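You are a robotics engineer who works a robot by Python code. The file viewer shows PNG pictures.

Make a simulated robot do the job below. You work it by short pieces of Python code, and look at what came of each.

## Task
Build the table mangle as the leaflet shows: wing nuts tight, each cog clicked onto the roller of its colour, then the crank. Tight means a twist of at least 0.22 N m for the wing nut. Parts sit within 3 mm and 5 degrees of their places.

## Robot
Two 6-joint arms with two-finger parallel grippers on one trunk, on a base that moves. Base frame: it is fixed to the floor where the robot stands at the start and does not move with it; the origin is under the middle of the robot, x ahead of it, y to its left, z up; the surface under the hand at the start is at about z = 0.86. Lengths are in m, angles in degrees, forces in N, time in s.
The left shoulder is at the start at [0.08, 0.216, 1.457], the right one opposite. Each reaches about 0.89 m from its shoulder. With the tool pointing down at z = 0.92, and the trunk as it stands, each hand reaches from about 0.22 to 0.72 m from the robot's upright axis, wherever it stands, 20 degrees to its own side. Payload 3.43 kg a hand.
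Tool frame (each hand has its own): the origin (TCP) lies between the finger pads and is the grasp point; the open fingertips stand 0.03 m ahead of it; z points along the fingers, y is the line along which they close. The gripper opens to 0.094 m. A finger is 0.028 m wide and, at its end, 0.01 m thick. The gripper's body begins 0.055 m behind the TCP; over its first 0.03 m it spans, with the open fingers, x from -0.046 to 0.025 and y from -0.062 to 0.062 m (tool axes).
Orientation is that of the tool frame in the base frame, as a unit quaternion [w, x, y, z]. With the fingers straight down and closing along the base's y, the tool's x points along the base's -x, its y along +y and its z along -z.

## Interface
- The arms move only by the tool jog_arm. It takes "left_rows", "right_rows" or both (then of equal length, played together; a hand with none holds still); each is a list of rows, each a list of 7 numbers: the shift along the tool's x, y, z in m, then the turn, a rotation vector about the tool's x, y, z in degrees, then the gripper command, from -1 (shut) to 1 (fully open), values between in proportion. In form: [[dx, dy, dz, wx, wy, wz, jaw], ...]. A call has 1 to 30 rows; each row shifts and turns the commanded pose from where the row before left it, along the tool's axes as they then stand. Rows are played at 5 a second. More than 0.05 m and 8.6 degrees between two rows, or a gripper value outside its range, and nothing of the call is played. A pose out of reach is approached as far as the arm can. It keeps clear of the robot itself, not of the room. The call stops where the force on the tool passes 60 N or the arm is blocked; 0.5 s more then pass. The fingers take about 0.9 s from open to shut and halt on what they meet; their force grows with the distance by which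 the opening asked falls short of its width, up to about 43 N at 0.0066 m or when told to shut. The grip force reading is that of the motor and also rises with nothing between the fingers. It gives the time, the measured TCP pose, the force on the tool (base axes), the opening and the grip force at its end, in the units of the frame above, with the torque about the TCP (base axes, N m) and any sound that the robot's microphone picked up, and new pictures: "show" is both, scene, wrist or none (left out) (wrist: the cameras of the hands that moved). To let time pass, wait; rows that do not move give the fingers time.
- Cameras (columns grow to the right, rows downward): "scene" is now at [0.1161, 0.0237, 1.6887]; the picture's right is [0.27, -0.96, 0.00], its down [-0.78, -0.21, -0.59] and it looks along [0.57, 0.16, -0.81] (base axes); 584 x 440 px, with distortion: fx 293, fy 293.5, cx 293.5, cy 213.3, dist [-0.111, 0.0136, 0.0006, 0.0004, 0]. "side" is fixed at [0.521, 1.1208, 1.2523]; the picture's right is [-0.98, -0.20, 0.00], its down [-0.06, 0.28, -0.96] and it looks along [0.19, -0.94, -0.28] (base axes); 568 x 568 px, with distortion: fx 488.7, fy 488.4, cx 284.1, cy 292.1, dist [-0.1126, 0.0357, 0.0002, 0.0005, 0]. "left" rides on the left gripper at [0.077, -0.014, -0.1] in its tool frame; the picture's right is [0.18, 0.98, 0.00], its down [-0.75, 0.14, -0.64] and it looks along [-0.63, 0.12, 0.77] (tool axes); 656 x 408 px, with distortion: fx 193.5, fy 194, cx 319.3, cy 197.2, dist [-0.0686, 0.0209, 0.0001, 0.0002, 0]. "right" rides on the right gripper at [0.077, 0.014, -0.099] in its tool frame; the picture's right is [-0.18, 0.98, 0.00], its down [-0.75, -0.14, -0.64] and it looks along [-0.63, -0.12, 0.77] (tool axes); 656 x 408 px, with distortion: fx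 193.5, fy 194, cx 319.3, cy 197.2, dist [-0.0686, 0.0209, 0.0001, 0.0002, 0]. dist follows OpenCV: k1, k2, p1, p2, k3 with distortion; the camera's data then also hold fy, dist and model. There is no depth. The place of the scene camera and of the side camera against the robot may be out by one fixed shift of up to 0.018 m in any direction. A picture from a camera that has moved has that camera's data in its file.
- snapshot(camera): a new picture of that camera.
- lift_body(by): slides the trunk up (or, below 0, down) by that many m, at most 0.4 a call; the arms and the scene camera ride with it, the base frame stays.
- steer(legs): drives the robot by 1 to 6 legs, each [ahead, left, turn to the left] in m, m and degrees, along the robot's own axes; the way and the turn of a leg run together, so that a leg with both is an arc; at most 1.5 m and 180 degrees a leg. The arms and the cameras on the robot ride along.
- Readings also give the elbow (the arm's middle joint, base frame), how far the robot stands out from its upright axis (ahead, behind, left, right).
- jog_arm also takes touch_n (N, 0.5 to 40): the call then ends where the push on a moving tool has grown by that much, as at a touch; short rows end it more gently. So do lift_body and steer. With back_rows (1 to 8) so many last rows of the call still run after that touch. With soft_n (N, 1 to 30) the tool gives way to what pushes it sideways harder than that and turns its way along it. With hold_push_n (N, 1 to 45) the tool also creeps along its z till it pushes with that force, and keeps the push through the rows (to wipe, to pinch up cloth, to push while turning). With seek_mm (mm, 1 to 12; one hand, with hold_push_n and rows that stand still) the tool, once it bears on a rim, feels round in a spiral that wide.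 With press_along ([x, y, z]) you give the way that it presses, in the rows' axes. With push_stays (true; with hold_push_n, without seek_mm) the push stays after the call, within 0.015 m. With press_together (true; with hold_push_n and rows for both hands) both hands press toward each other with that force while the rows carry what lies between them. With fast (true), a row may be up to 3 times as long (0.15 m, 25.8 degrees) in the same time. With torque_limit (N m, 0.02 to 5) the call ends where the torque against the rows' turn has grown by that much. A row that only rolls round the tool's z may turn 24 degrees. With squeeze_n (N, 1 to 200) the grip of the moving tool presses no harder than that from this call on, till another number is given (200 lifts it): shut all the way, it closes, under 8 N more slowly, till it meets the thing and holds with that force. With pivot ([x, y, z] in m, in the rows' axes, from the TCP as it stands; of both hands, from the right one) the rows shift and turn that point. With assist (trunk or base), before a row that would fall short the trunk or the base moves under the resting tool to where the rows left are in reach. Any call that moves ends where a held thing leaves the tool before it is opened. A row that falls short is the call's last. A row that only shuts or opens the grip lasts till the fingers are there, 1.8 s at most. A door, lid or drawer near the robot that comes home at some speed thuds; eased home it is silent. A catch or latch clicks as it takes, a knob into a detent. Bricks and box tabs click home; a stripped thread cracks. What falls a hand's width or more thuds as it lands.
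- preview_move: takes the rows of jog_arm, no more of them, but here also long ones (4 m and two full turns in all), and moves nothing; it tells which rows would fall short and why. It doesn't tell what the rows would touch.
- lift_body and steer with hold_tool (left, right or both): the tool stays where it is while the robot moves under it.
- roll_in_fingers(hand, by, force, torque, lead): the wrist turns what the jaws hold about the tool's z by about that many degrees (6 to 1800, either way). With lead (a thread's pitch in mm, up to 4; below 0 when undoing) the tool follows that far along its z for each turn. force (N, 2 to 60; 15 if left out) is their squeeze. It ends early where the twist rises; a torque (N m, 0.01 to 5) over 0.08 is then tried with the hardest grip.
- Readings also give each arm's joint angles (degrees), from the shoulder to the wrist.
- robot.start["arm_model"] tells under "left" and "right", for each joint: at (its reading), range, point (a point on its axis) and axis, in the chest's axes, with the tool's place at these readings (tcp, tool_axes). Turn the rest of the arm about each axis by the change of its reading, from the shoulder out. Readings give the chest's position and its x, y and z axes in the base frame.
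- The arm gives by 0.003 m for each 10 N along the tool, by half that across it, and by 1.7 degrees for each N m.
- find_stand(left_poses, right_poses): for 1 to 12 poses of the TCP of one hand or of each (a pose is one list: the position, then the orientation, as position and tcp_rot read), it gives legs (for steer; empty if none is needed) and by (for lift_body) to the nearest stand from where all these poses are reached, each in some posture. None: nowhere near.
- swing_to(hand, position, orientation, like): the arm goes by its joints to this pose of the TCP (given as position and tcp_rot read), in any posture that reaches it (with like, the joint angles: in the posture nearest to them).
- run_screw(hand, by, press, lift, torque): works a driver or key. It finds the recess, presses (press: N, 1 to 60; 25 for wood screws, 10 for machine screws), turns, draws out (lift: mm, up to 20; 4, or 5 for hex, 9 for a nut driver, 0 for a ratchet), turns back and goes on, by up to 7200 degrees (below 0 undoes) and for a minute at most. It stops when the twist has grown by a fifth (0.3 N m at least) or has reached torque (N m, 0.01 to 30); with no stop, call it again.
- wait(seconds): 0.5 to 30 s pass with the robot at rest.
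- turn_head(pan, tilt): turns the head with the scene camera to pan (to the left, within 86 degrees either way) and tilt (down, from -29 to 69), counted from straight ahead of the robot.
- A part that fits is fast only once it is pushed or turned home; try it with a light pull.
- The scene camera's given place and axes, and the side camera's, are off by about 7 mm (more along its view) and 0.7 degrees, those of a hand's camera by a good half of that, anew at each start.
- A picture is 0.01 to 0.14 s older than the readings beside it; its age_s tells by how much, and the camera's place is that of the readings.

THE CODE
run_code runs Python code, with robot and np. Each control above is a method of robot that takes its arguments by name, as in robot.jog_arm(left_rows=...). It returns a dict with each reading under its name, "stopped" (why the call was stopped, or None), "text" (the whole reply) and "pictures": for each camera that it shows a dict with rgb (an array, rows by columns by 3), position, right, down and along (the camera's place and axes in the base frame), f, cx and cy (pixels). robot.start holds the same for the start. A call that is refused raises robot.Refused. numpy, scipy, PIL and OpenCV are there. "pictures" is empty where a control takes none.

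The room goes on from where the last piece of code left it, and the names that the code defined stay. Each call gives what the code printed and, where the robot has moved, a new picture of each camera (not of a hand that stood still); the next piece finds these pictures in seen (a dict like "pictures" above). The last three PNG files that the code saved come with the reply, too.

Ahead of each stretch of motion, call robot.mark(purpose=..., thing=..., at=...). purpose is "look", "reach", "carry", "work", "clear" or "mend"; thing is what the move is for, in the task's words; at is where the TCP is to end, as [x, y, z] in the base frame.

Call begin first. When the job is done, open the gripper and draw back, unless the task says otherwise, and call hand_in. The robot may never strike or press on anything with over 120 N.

Request:
begin()

```text
The code runs in /workdir/runs/start0.
time: 0.0
left_position: [0.5025, 0.4036, 0.9993]
left_tcp_rot: [0.0, 0.0, 1.0, 0.0]
left_contact_force: [0.0, -0.6, -0.5]
left_torque: [-0.01, 0.0, -0.01]
left_grip_width: 0.0942
left_finger_force: 0.1
left_joint angles: [24.1, 18.8, 0.0, 92.3, 0.0, -111.1, -24.1]
left_elbow: [0.2169, 0.2771, 1.1263]
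right_position: [0.4586, -0.0424, 0.9994]
right_tcp_rot: [-0.001, -0.001, 1.0, 0.0]
right_contact_force: [0.1, 0.6, 0.7]
right_torque: [-0.02, 0.0, 0.01]
right_grip_width: 0.0941
right_finger_force: 0.1
right_joint angles: [-24.5, 11.9, 0.0, 102.1, 0.0, -114.0, 24.5]
right_elbow: [0.1813, -0.1697, 1.1094]
trunk travel left (down, up): [-0.788, 0.052]
robot x, y, heading: [0.0, -0.0013, 0.1]
stands out: [0.552, 0.332, 0.466, 0.308]
chest position: [0.0002, 0.0009, 1.4569]
chest axes: [[1.0, 0.0, -0.0002], [0.0, 1.0, -0.0001], [0.0002, 0.0001, 1.0]]
head pan, tilt: [15.4, 53.7]
at 0 s; pictures: scene, right, left, side
```

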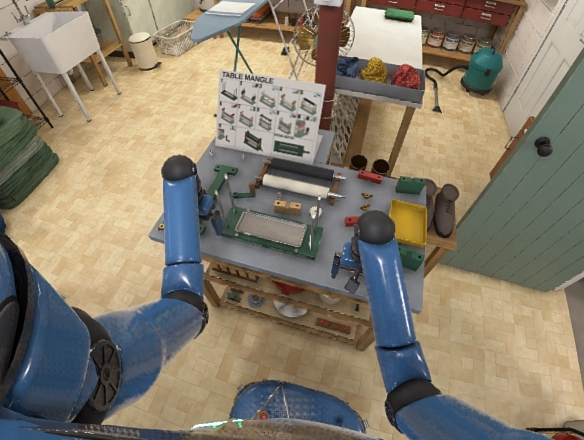

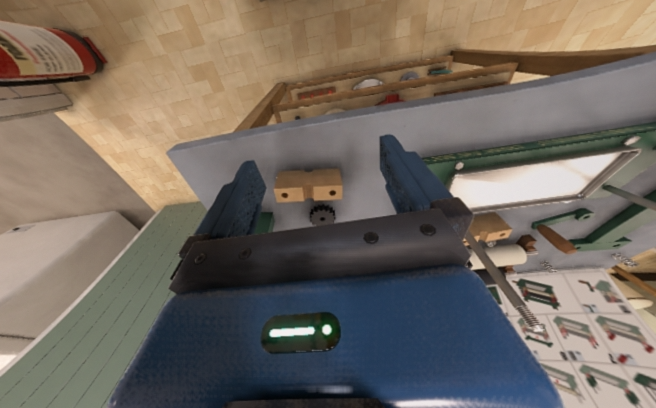

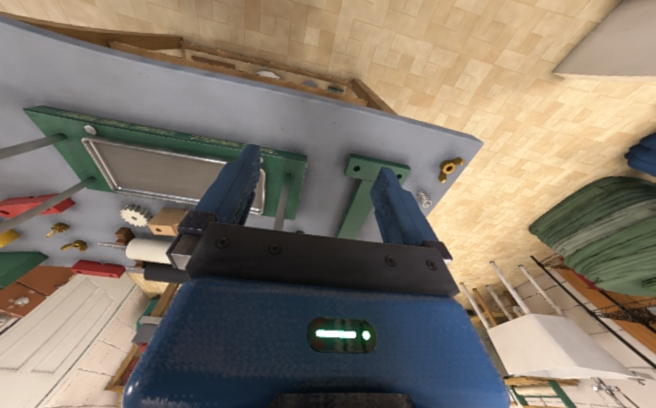

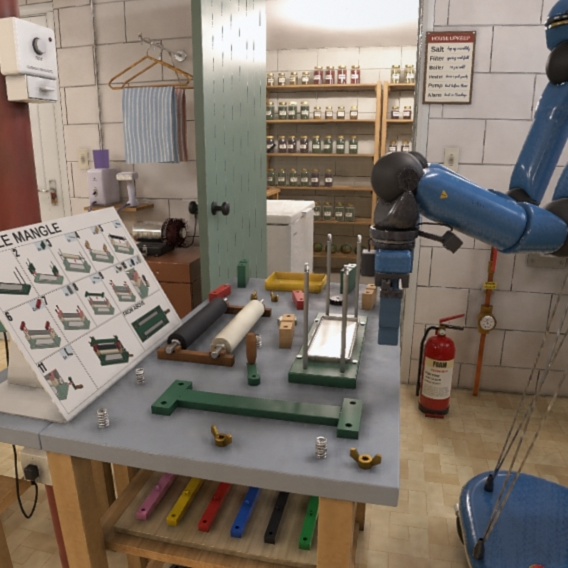

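```python
import numpy as np, cv2, os
from PIL import Image
print(robot.start.keys())
P=robot.start['pictures']
for k,v in P.items():
    print(k,{a:(b if a!='rgb' else b.shape) for a,b in v.items()})
def crop(img,x0,y0,x1,y1,s,name):
    c=img[y0:y1,x0:x1]
    c=cv2.resize(c,None,fx=s,fy=s,interpolation=cv2.INTER_CUBIC)
    Image.fromarray(c).save(name)
crop(P['scene']['rgb'],200,60,340,170,8,'a.png')
crop(P['scene']['rgb'],140,140,440,320,4,'b.png')
crop(P['side']['rgb'],0,190,200,430,5,'c.png')
print(robot.start['arm_model'])
```

```text
dict_keys(['stopped', 'text', 'time', 'left_position', 'left_tcp_rot', 'left_contact_force', 'left_torque', 'left_grip_width', 'left_finger_force', 'left_joint angles', 'left_elbow', 'right_position', 'right_tcp_rot', 'right_contact_force', 'right_torque', 'right_grip_width', 'right_finger_force', 'right_joint angles', 'right_elbow', 'trunk travel left (down, up)', 'robot x, y, heading', 'stands out', 'chest position', 'chest axes', 'head pan, tilt', 'pictures', 'arm_model'])
scene {'position': array([0.1161, 0.0237, 1.6887]), 'right': array([ 0.265 , -0.9643,  0.    ]), 'down': array([-0.7774, -0.2137, -0.5915]), 'along': array([ 0.5704,  0.1567, -0.8063]), 'f': 293.0, 'cx': 293.5, 'cy': 213.3, 'fy': 293.5, 'dist': array([-0.111 ,  0.0136,  0.0006,  0.0004,  0.    ]), 'model': 'radial', 'age_s': 0.114, 'rgb': (440, 584, 3)}
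right {'position': array([ 0.3821, -0.0283,  1.1001]), 'right': array([1.846e-01, 9.828e-01, 3.000e-04]), 'down': array([ 0.7542, -0.1417,  0.6412]), 'along': array([ 0.6302, -0.1182, -0.7674]), 'f': 193.5, 'cx': 319.3, 'cy': 197.2, 'fy': 194.0, 'dist': array([-0.0686,  0.0209,  0.0001,  0.0002,  0.    ]), 'model': 'radial', 'age_s': 0.132, 'rgb': (408, 656, 3)}
left {'position': array([0.4247, 0.3908, 1.1009]), 'right': array([-1.832e-01,  9.831e-01,  4.000e-04]), 'down': array([0.7541, 0.1403, 0.6417]), 'along': array([ 0.6307,  0.1179, -0.767 ]), 'f': 193.5, 'cx': 319.3, 'cy': 197.2, 'fy': 194.0, 'dist': array([-0.0686,  0.0209,  0.0001,  0.0002,  0.    ]), 'model': 'radial', 'age_s': 0.119, 'rgb': (408, 656, 3)}
side {'position': array([0.521 , 1.1208, 1.2523]), 'right': array([-0.9794, -0.2018,  0.    ]), 'down': array([-0.0571,  0.2774, -0.9591]), 'along': array([ 0.1935, -0.9393, -0.2832]), 'f': 488.7, 'cx': 284.1, 'cy': 292.1, 'fy': 488.4, 'dist': array([-0.1126,  0.0357,  0.0002,  0.0005,  0.    ]), 'model': 'radial', 'age_s': 0.123, 'rgb': (568, 568, 3)}
{'left': {'at': [24.06, 18.78, 0.0, 92.28, 0.0, -111.06, -24.05], 'range': [[-107.0, 107.0], [-66.0, 124.0], [0.0, 0.0], [2.0, 147.0], [-164.0, 164.0], [-115.0, 115.0], [-172.0, 172.0]], 'point': [[0.0797, 0.2155, 0.1021], [0.0797, 0.2155, 0.0002], [0.1117, 0.2298, -0.1027], [0.2183, 0.2774, -0.3309], [0.317, 0.3215, -0.3289], [0.501, 0.4036, -0.2513], [0.501, 0.4036, -0.3213]], 'axis': [[-0.0002, -0.0001, 1.0], [0.4076, -0.9132, 0.0], [0.0, 0.0, 0.0], [0.4076, -0.9132, 0.0], [-0.8521, -0.3804, -0.3596], [0.4076, -0.9131, 0.0], [-0.0002, -0.0001, 1.0]], 'slides': [False, False, False, False, False, False, False], 'tcp': [0.5011, 0.4036, -0.4563], 'tool_axes': [[-1.0, 0.0, -0.0002], [0.0, 1.0, 0.0001], [0.0002,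 0.0001, -1.0]]}, 'right': {'at': [-24.49, 11.91, 0.0, 102.1, 0.0, -114.0, 24.49], 'range': [[-107.0, 107.0], [-66.0, 124.0], [0.0, 0.0], [2.0, 147.0], [-164.0, 164.0], [-115.0, 115.0], [-172.0, 172.0]], 'point': [[0.0797, -0.2157, 0.1021], [0.0797, -0.2157, 0.0002], [0.1001, -0.2064, -0.1062], [0.1808, -0.1697, -0.3468], [0.2789, -0.125, -0.3392], [0.4584, -0.0432, -0.2513], [0.4584, -0.0432, -0.3213]], 'axis': [[0.0002, 0.0001, -1.0], [0.4146, -0.91, 0.0], [0.0, 0.0, 0.0], [0.4146, -0.91, 0.0], [0.8312, 0.3787, 0.407], [0.4145, -0.91, 0.0001], [0.0002, 0.0, -1.0]], 'slides': [False, False, False, False, False, False, False], 'tcp': [0.4585, -0.0432, -0.4563], 'tool_axes': [[-1.0, 0.0, -0.0002], [0.0, 1.0, 0.0], [0.0002, 0.0, -1.0]]}}
at 0 s; pictures: a.png, b.png, c.png
```

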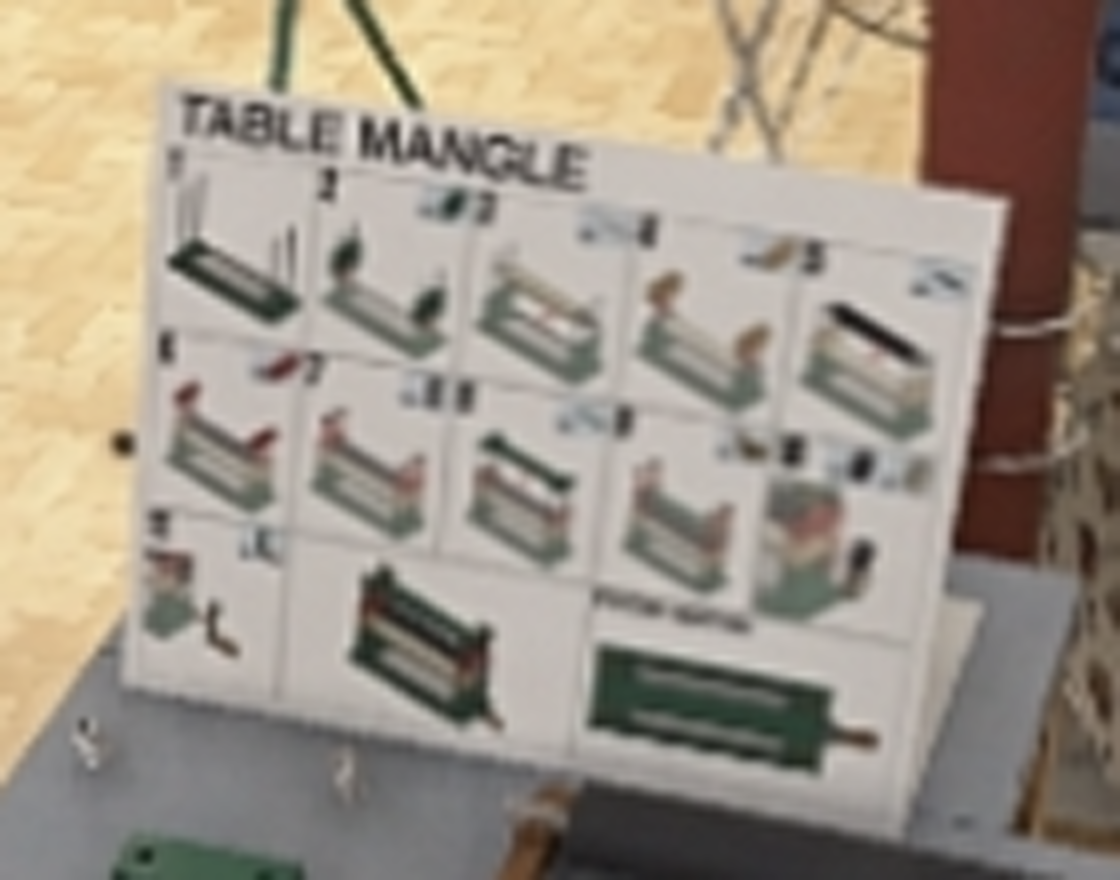

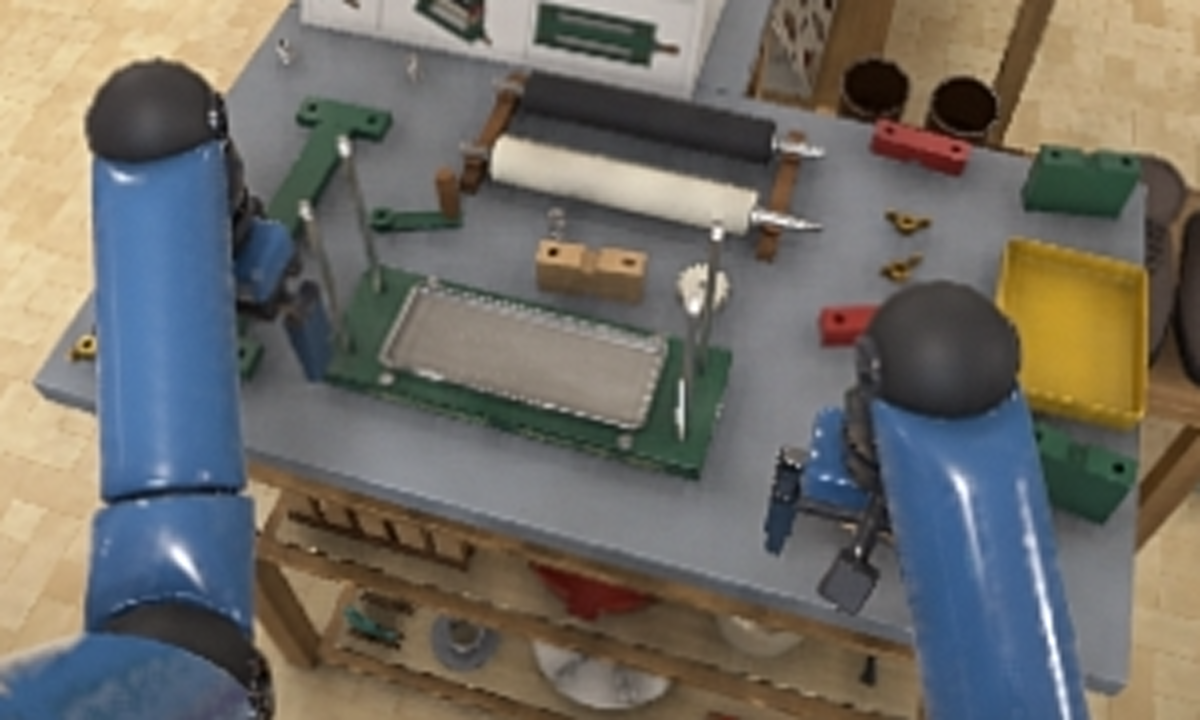

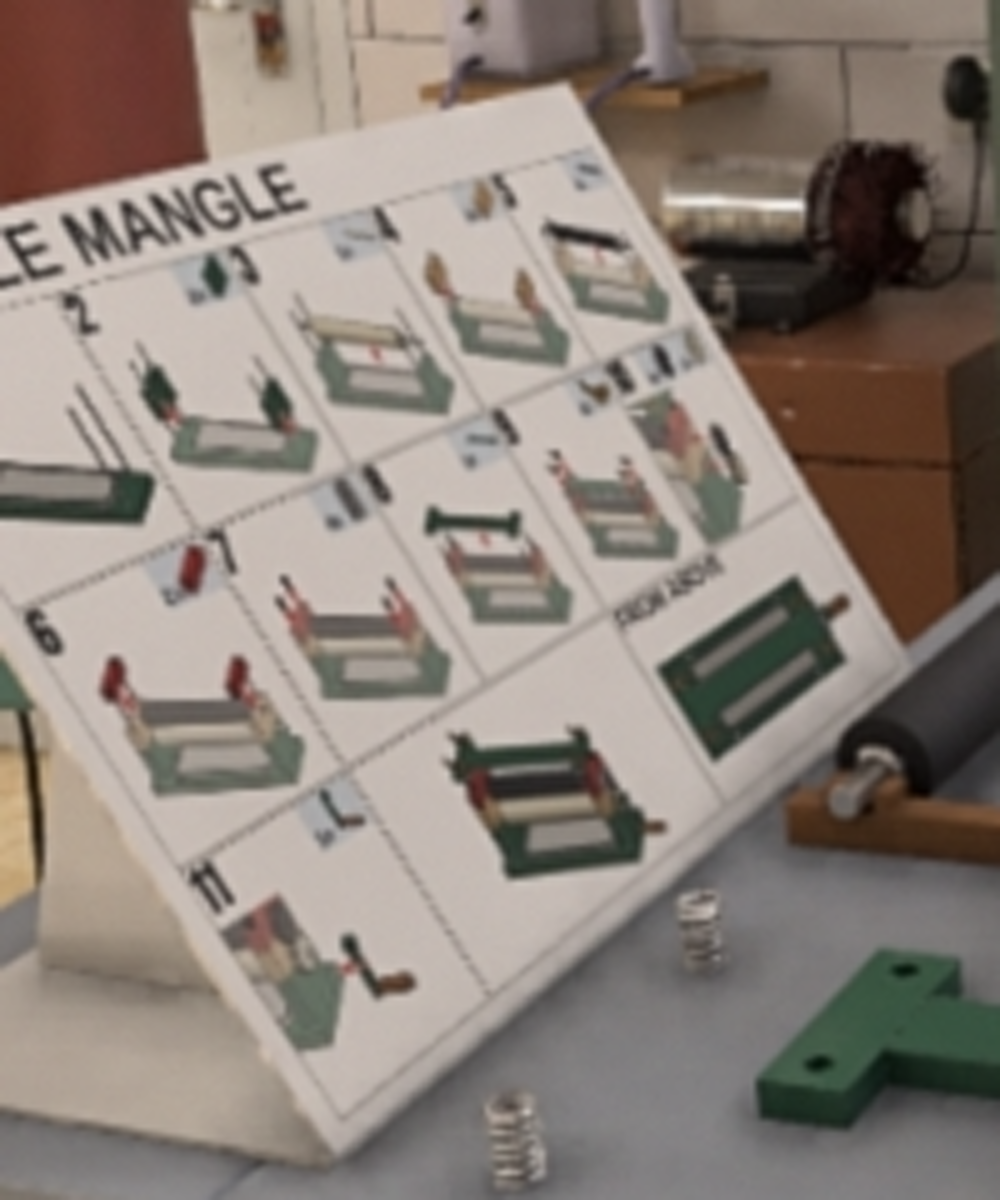

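```python
def snap(cam,n=1):
    ims=[];
    for i in range(n):
        r=robot.snapshot(camera=cam)
        p=r['pictures'][cam]; ims.append(p['rgb'].astype(np.float32))
    p=dict(p); p['rgb']=np.clip(np.mean(ims,0),0,255).astype(np.uint8)
    return p
S0={c:snap(c,6) for c in ['scene','side','left','right']}
def rect(img,pts,W,H,name):
    M=cv2.getPerspectiveTransform(np.float32(pts),np.float32([[0,0],[W,0],[W,H],[0,H]]))
    o=cv2.warpPerspective(img,M,(W,H),flags=cv2.INTER_LANCZOS4)
    Image.fromarray(o).save(name)
    return o
rect(S0['scene']['rgb'],[[220,69.5],[326,84.5],[312.5,164.5],[215,145.5]],1400,1000,'a.png')
rect(S0['side']['rgb'],[[-35,240],[114,206.5],[183,323],[67,421]],1400,1000,'b.png')
crop(S0['side']['rgb'],80,220,420,500,4,'c.png')
```

```text
at 0 s; pictures: a.png, b.png, c.png
```

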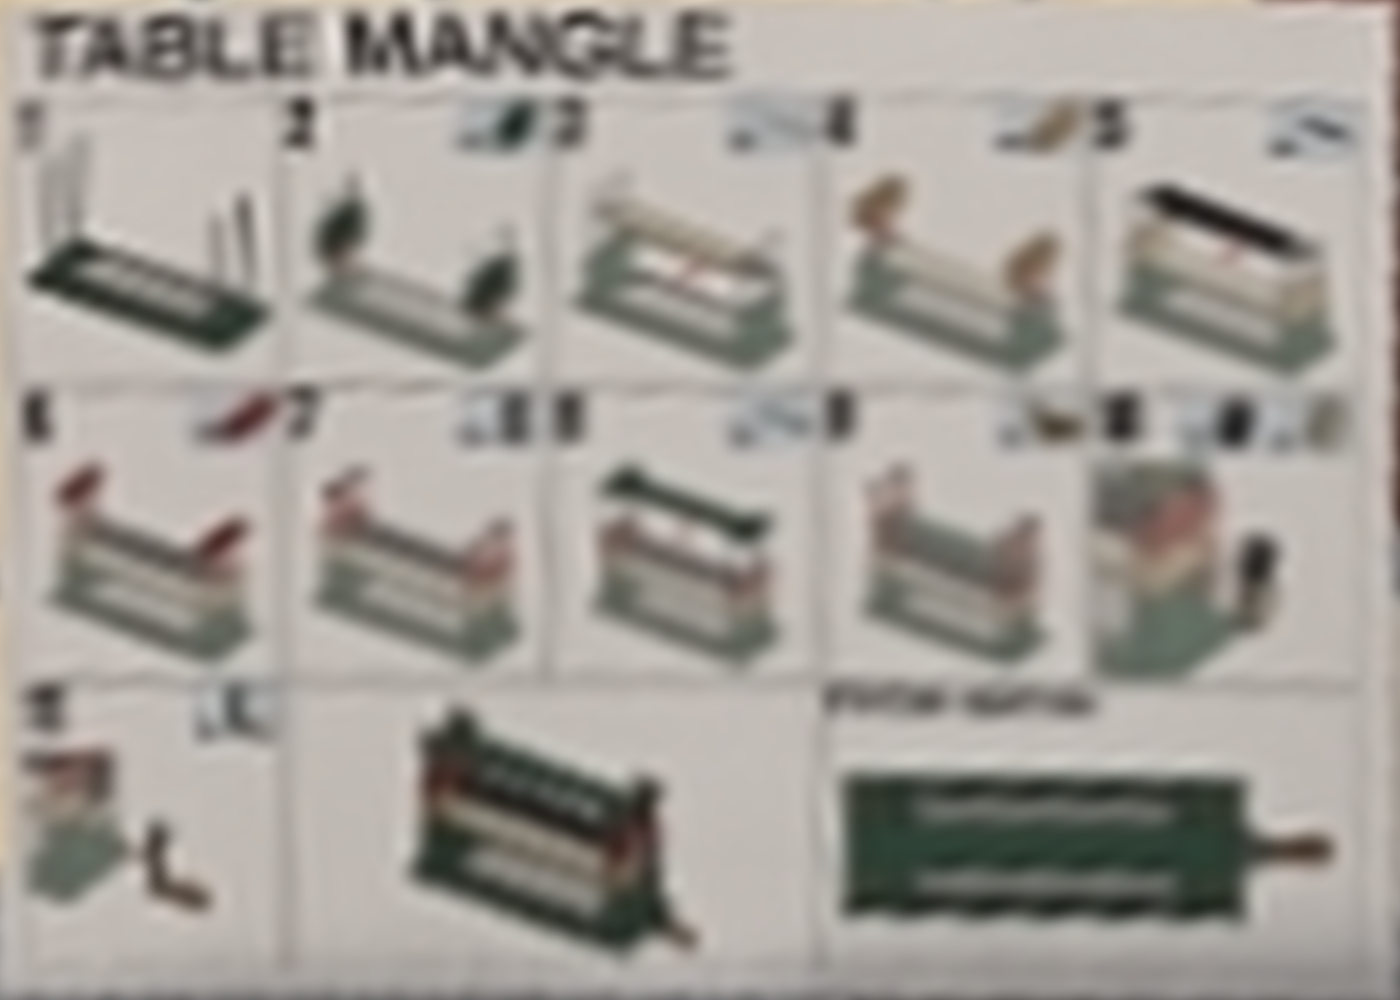

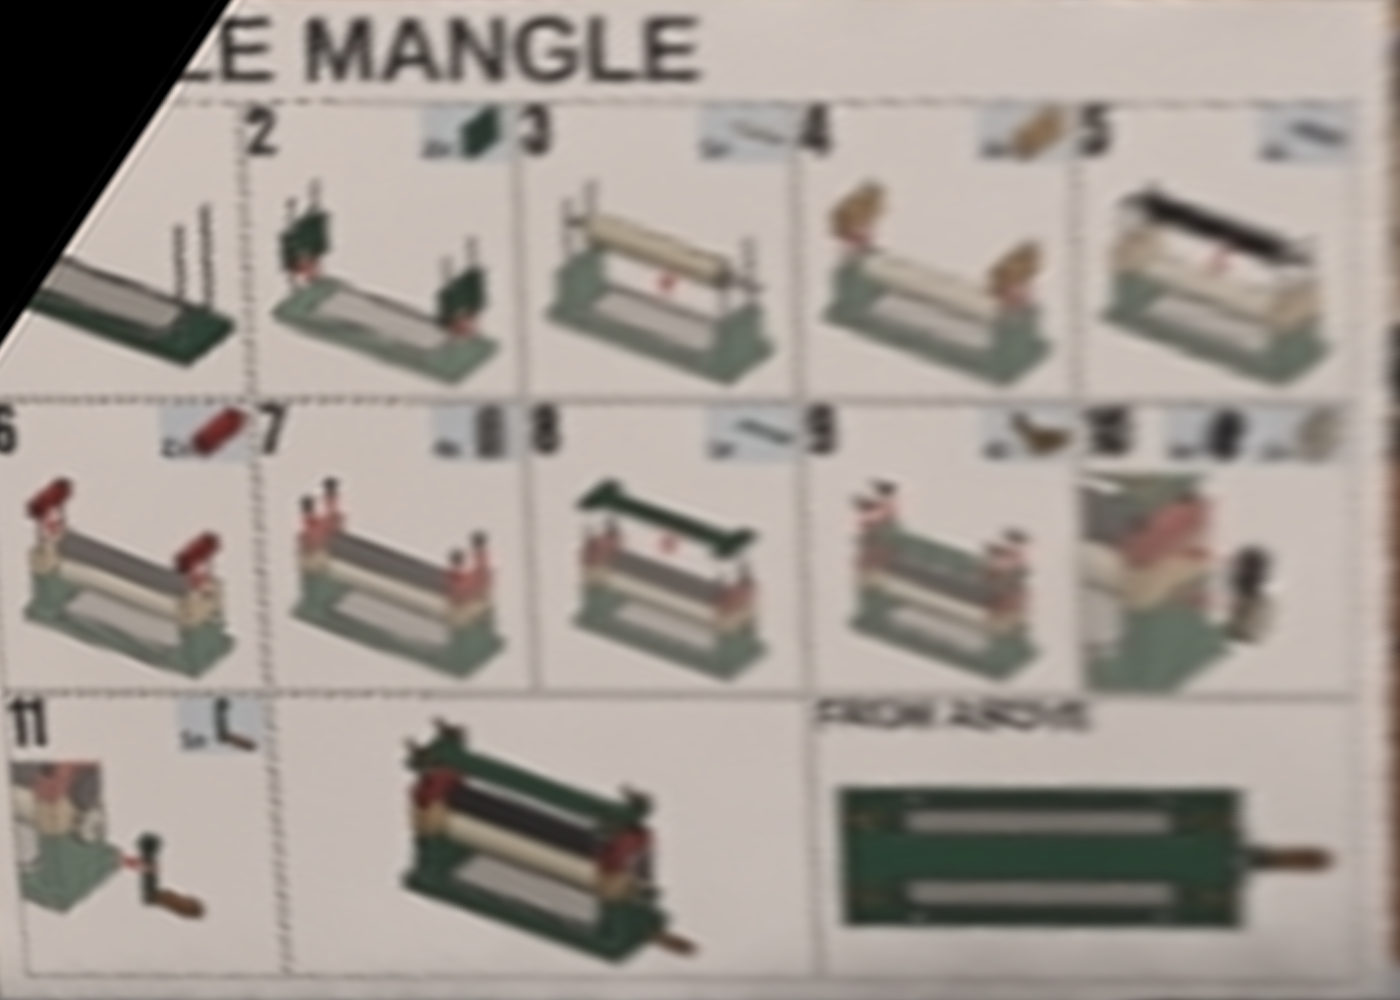

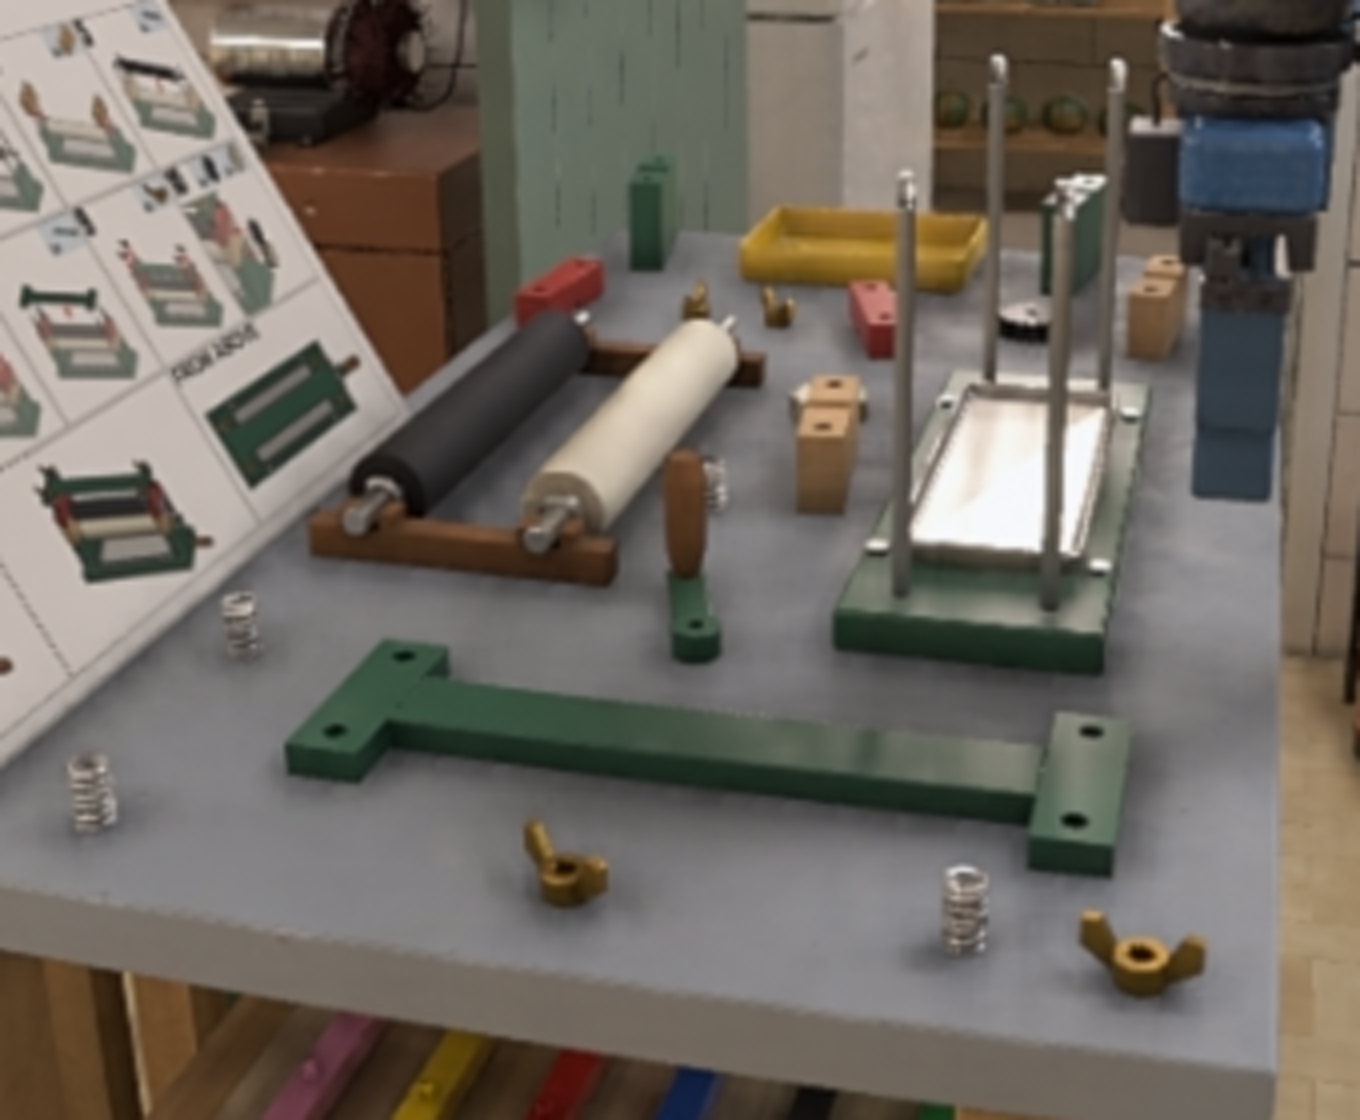

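```python
def gridcrop(img,x0,y0,x1,y1,s,name,step=10,pts=None):
    c=img[y0:y1,x0:x1]
    c=cv2.resize(c,None,fx=s,fy=s,interpolation=cv2.INTER_CUBIC).copy()
    for x in range((x0//step+1)*step,x1,step):
        X=int((x-x0+0.5)*s); cv2.line(c,(X,0),(X,8),(255,255,0),1); cv2.putText(c,str(x),(X-12,20),0,0.4,(255,255,0),1)
    for y in range((y0//step+1)*step,y1,step):
        Y=int((y-y0+0.5)*s); cv2.line(c,(0,Y),(8,Y),(255,255,0),1); cv2.putText(c,str(y),(10,Y+4),0,0.4,(255,255,0),1)
    if pts is not None:
        for p in np.atleast_2d(pts):
            X=int(round((p[0]-x0+0.5)*s)); Y=int(round((p[1]-y0+0.5)*s))
            cv2.drawMarker(c,(X,Y),(255,0,255),cv2.MARKER_CROSS,9,1)
    Image.fromarray(c).save(name)
gridcrop(S0['right']['rgb'],240,130,400,250,8,'a.png')
gridcrop(S0['left']['rgb'],0,90,320,300,4,'b.png',20)
gridcrop(S0['right']['rgb'],410,110,656,350,5,'c.png',20)
```

```text
at 0 s; pictures: a.png, b.png, c.png
```

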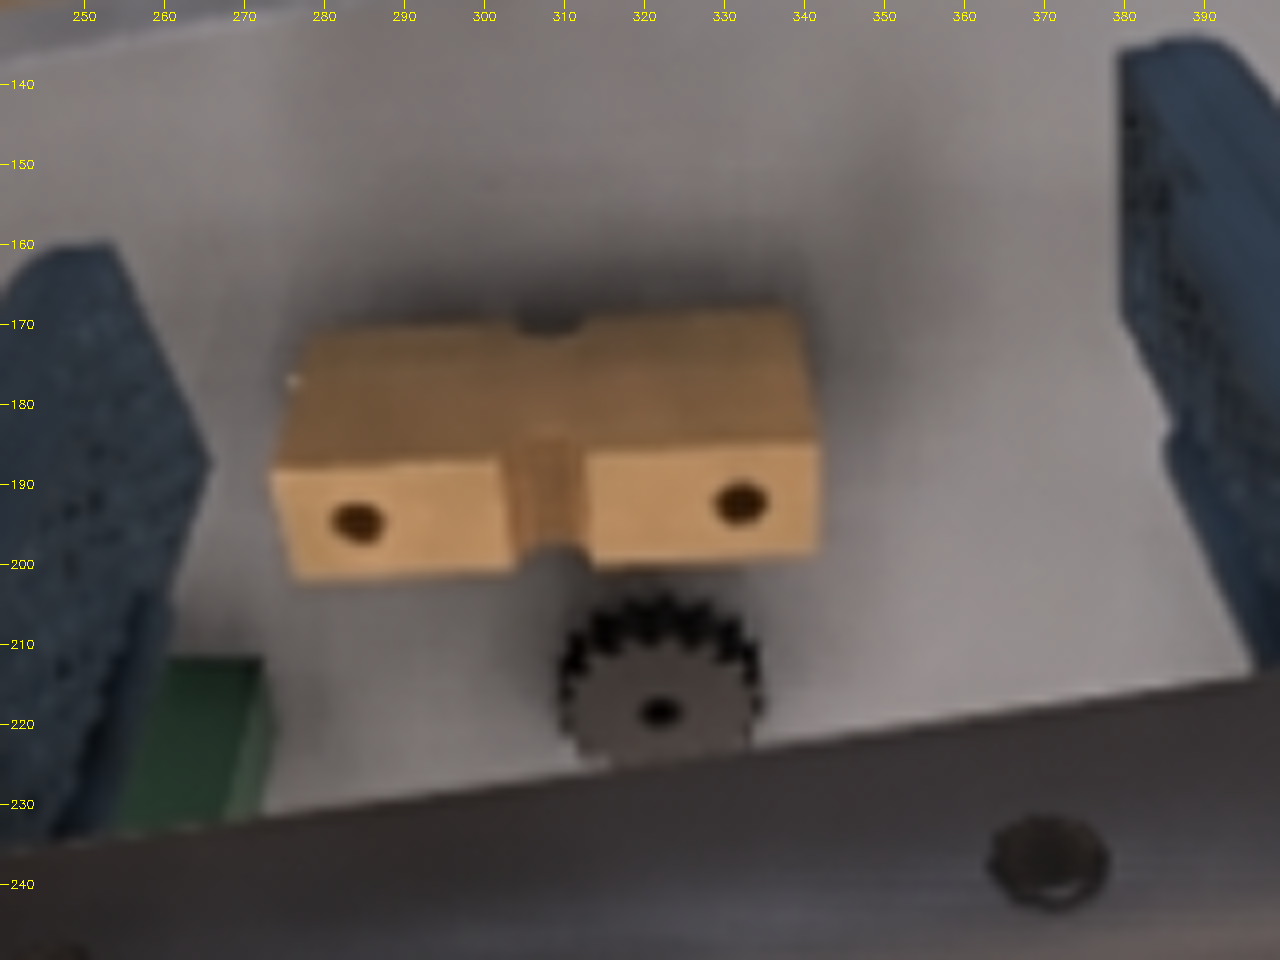

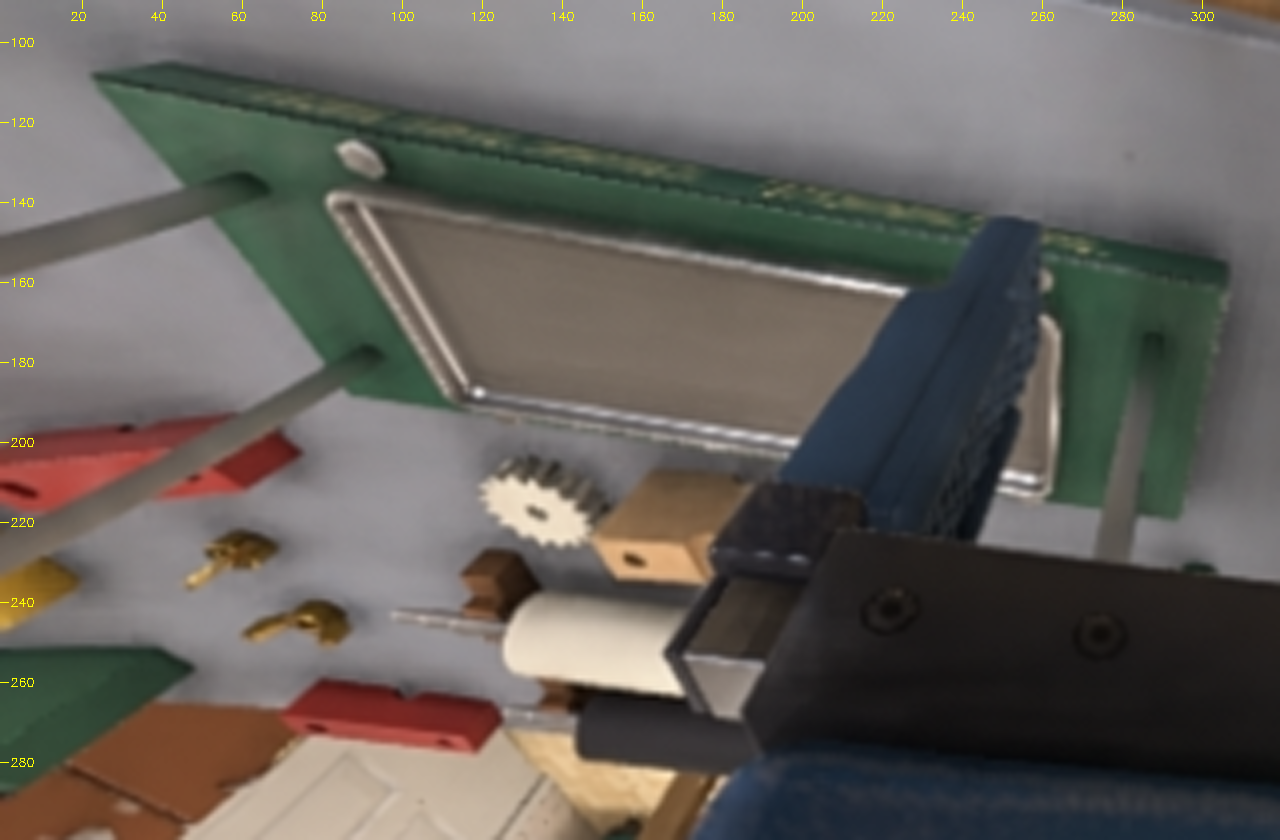

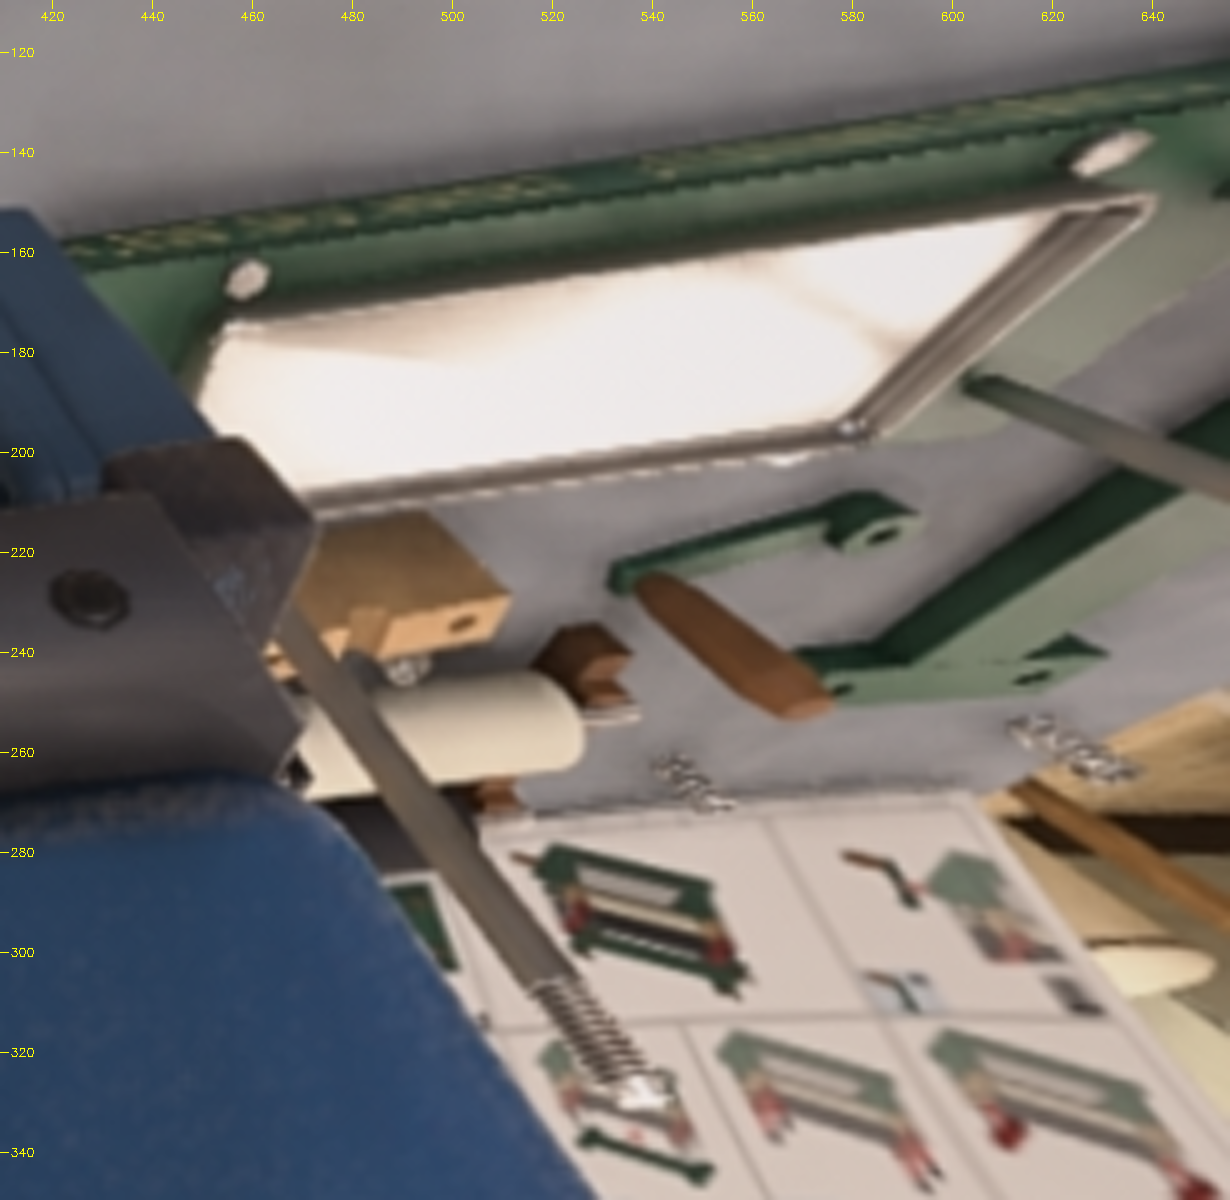

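```python
from scipy.spatial.transform import Rotation as Rot
from scipy.optimize import least_squares
np.set_printoptions(precision=4,suppress=True,linewidth=160)
def camR(p): 
    M=np.array([p['right'],p['down'],p['along']]).T
    u,s,vt=np.linalg.svd(M); return u@vt
def Kof(p): return np.array([[p['f'],0,p['cx']],[0,p['fy'],p['cy']],[0,0,1.]])
def proj(p,X):
    X=np.atleast_2d(np.array(X,float)); Xc=(X-p['position'])@camR(p)
    x=Xc[:,0]/Xc[:,2]; y=Xc[:,1]/Xc[:,2]; k1,k2,p1,p2,k3=p['dist']; r2=x*x+y*y
    d=1+k1*r2+k2*r2*r2+k3*r2**3
    xd=x*d+2*p1*x*y+p2*(r2+2*x*x); yd=y*d+p1*(r2+2*y*y)+2*p2*x*y
    return np.c_[p['f']*xd+p['cx'],p['fy']*yd+p['cy']]
def ray(p,uv):
    n=cv2.undistortPointsIter(np.array([[uv]],float),Kof(p),np.array(p['dist'],float),None,None,(3,100,1e-10))[0,0]
    d=camR(p)@np.array([n[0],n[1],1.]); return d/np.linalg.norm(d)
def onz(p,uv,z,ax=2):
    d=ray(p,uv); t=(z-p['position'][ax])/d[ax]; return p['position']+t*d
def tri(obs):
    A=np.zeros((3,3)); b=np.zeros(3)
    for p,uv in obs:
        d=ray(p,uv); M=np.eye(3)-np.outer(d,d); A+=M; b+=M@p['position']
    X=np.linalg.solve(A,b)
    r=least_squares(lambda X:np.concatenate([proj(p,X)[0]-uv for p,uv in obs]),X)
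    return r.x, r.fun
gridcrop(S0['scene']['rgb'],200,150,340,270,9,'a.png')
gridcrop(S0['scene']['rgb'],300,150,440,280,9,'b.png')
gridcrop(S0['side']['rgb'],230,220,390,400,7,'c.png')
```

```text
at 0 s; pictures: a.png, b.png, c.png
```

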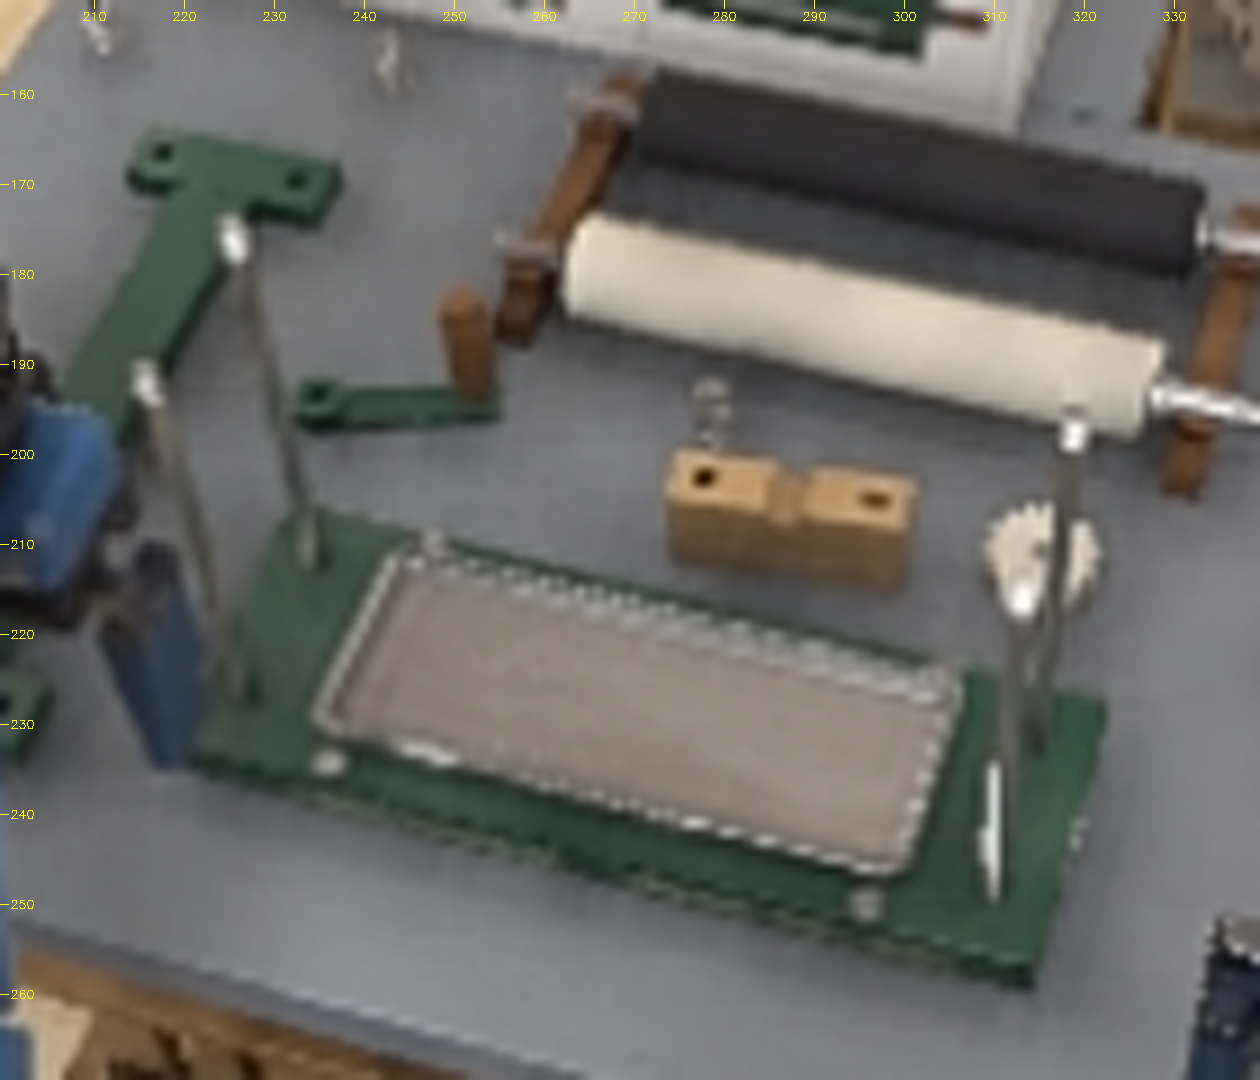

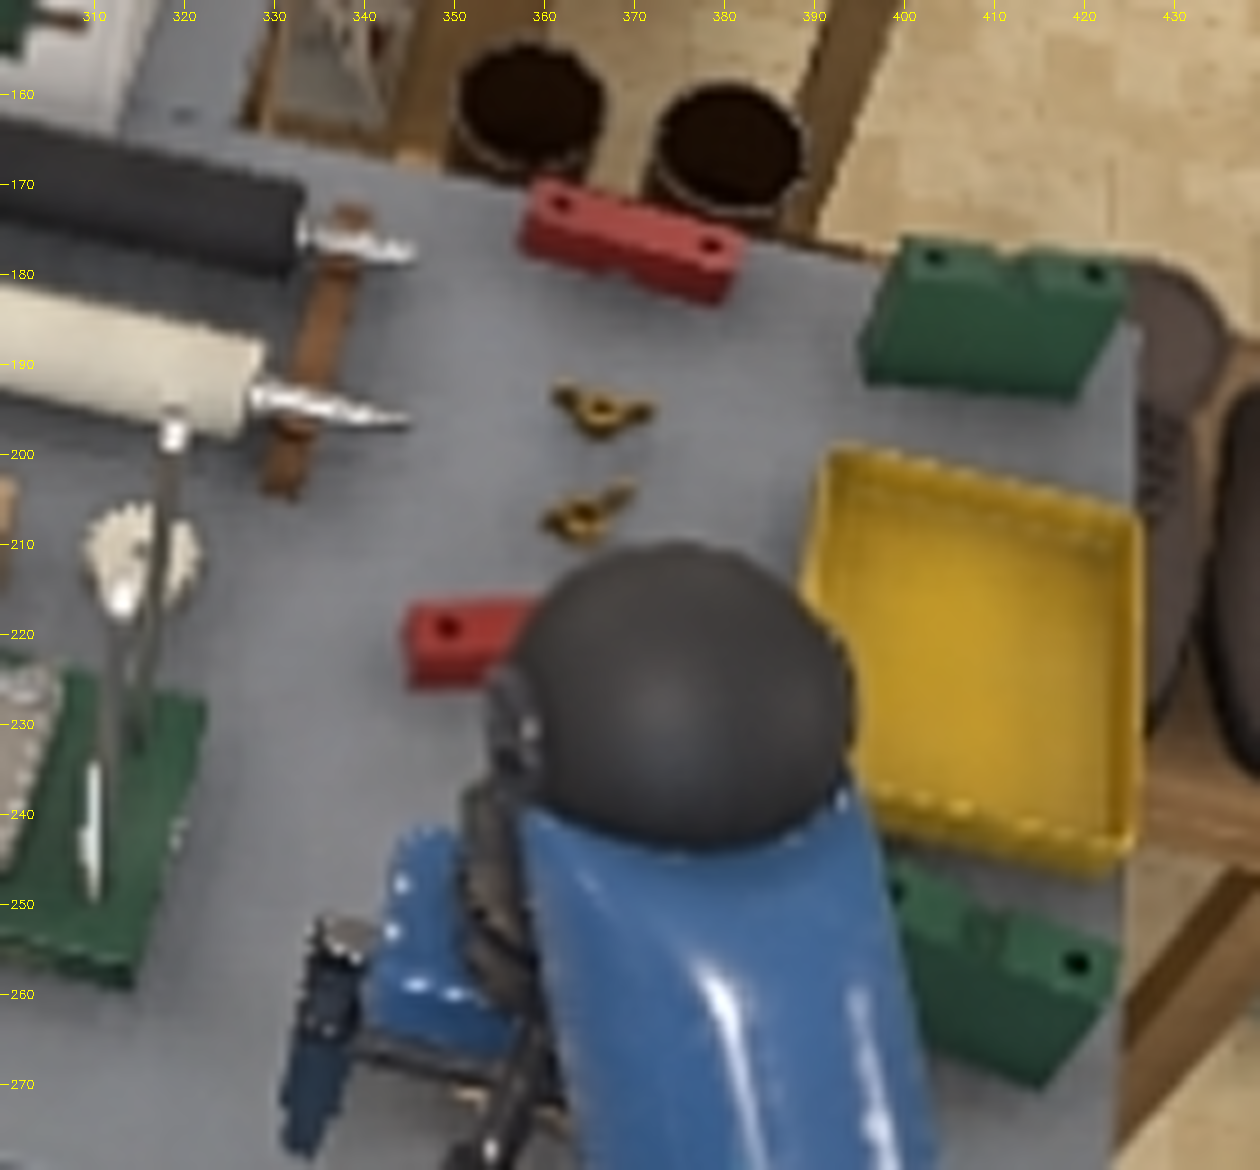

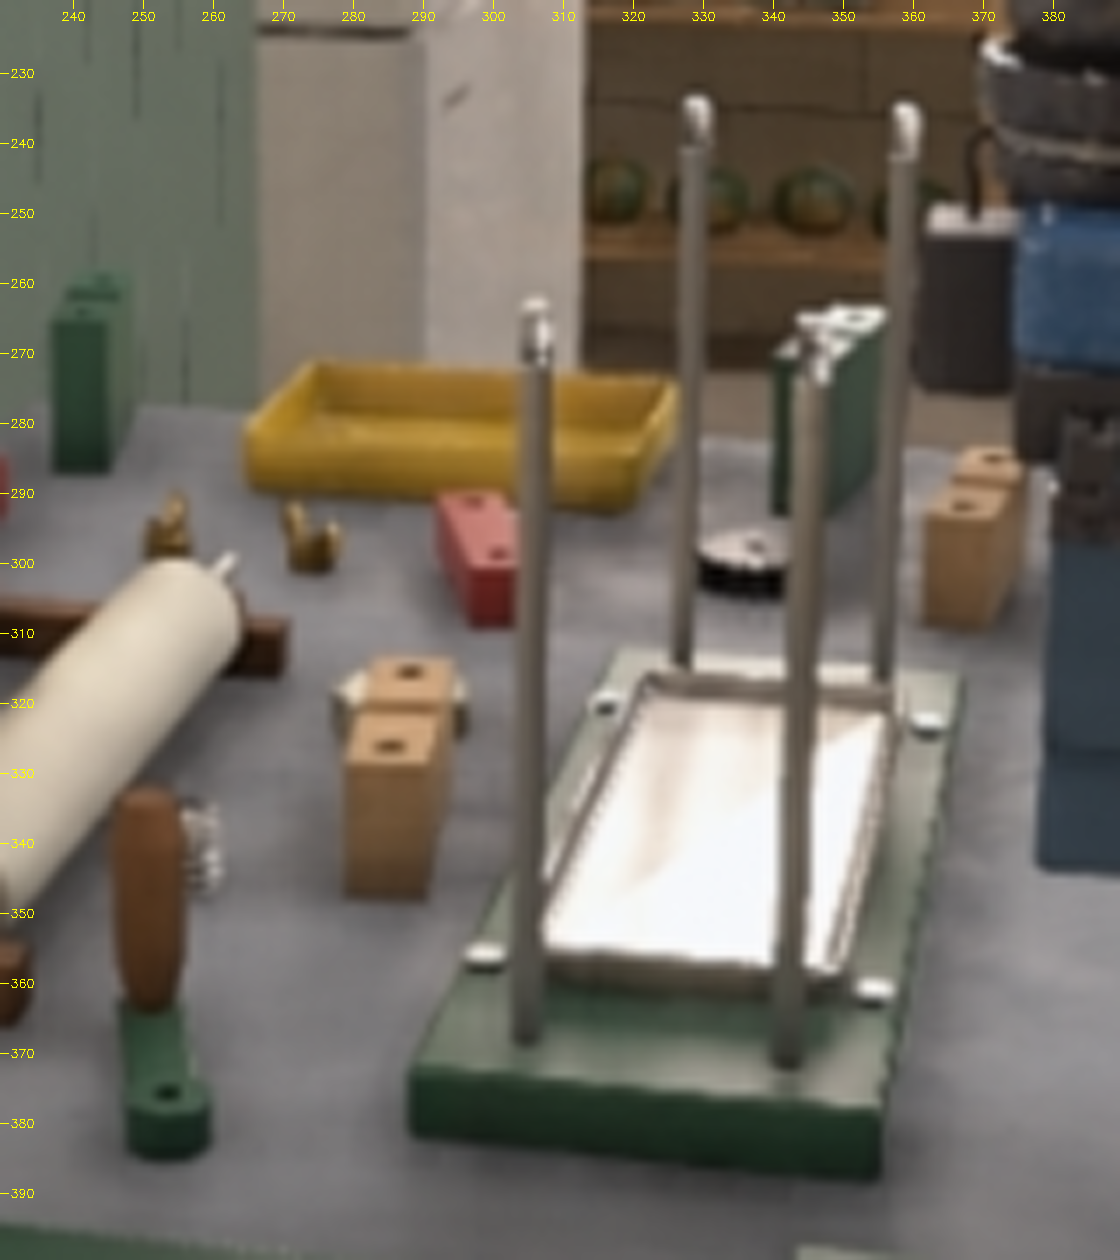

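```python
gridcrop(S0['left']['rgb'],260,120,490,250,6,'a.png')
gridcrop(S0['side']['rgb'],85,350,400,485,4,'b.png')
gridcrop(S0['side']['rgb'],150,250,300,390,8,'c.png')
```

```text
at 0 s; pictures: a.png, b.png, c.png
```

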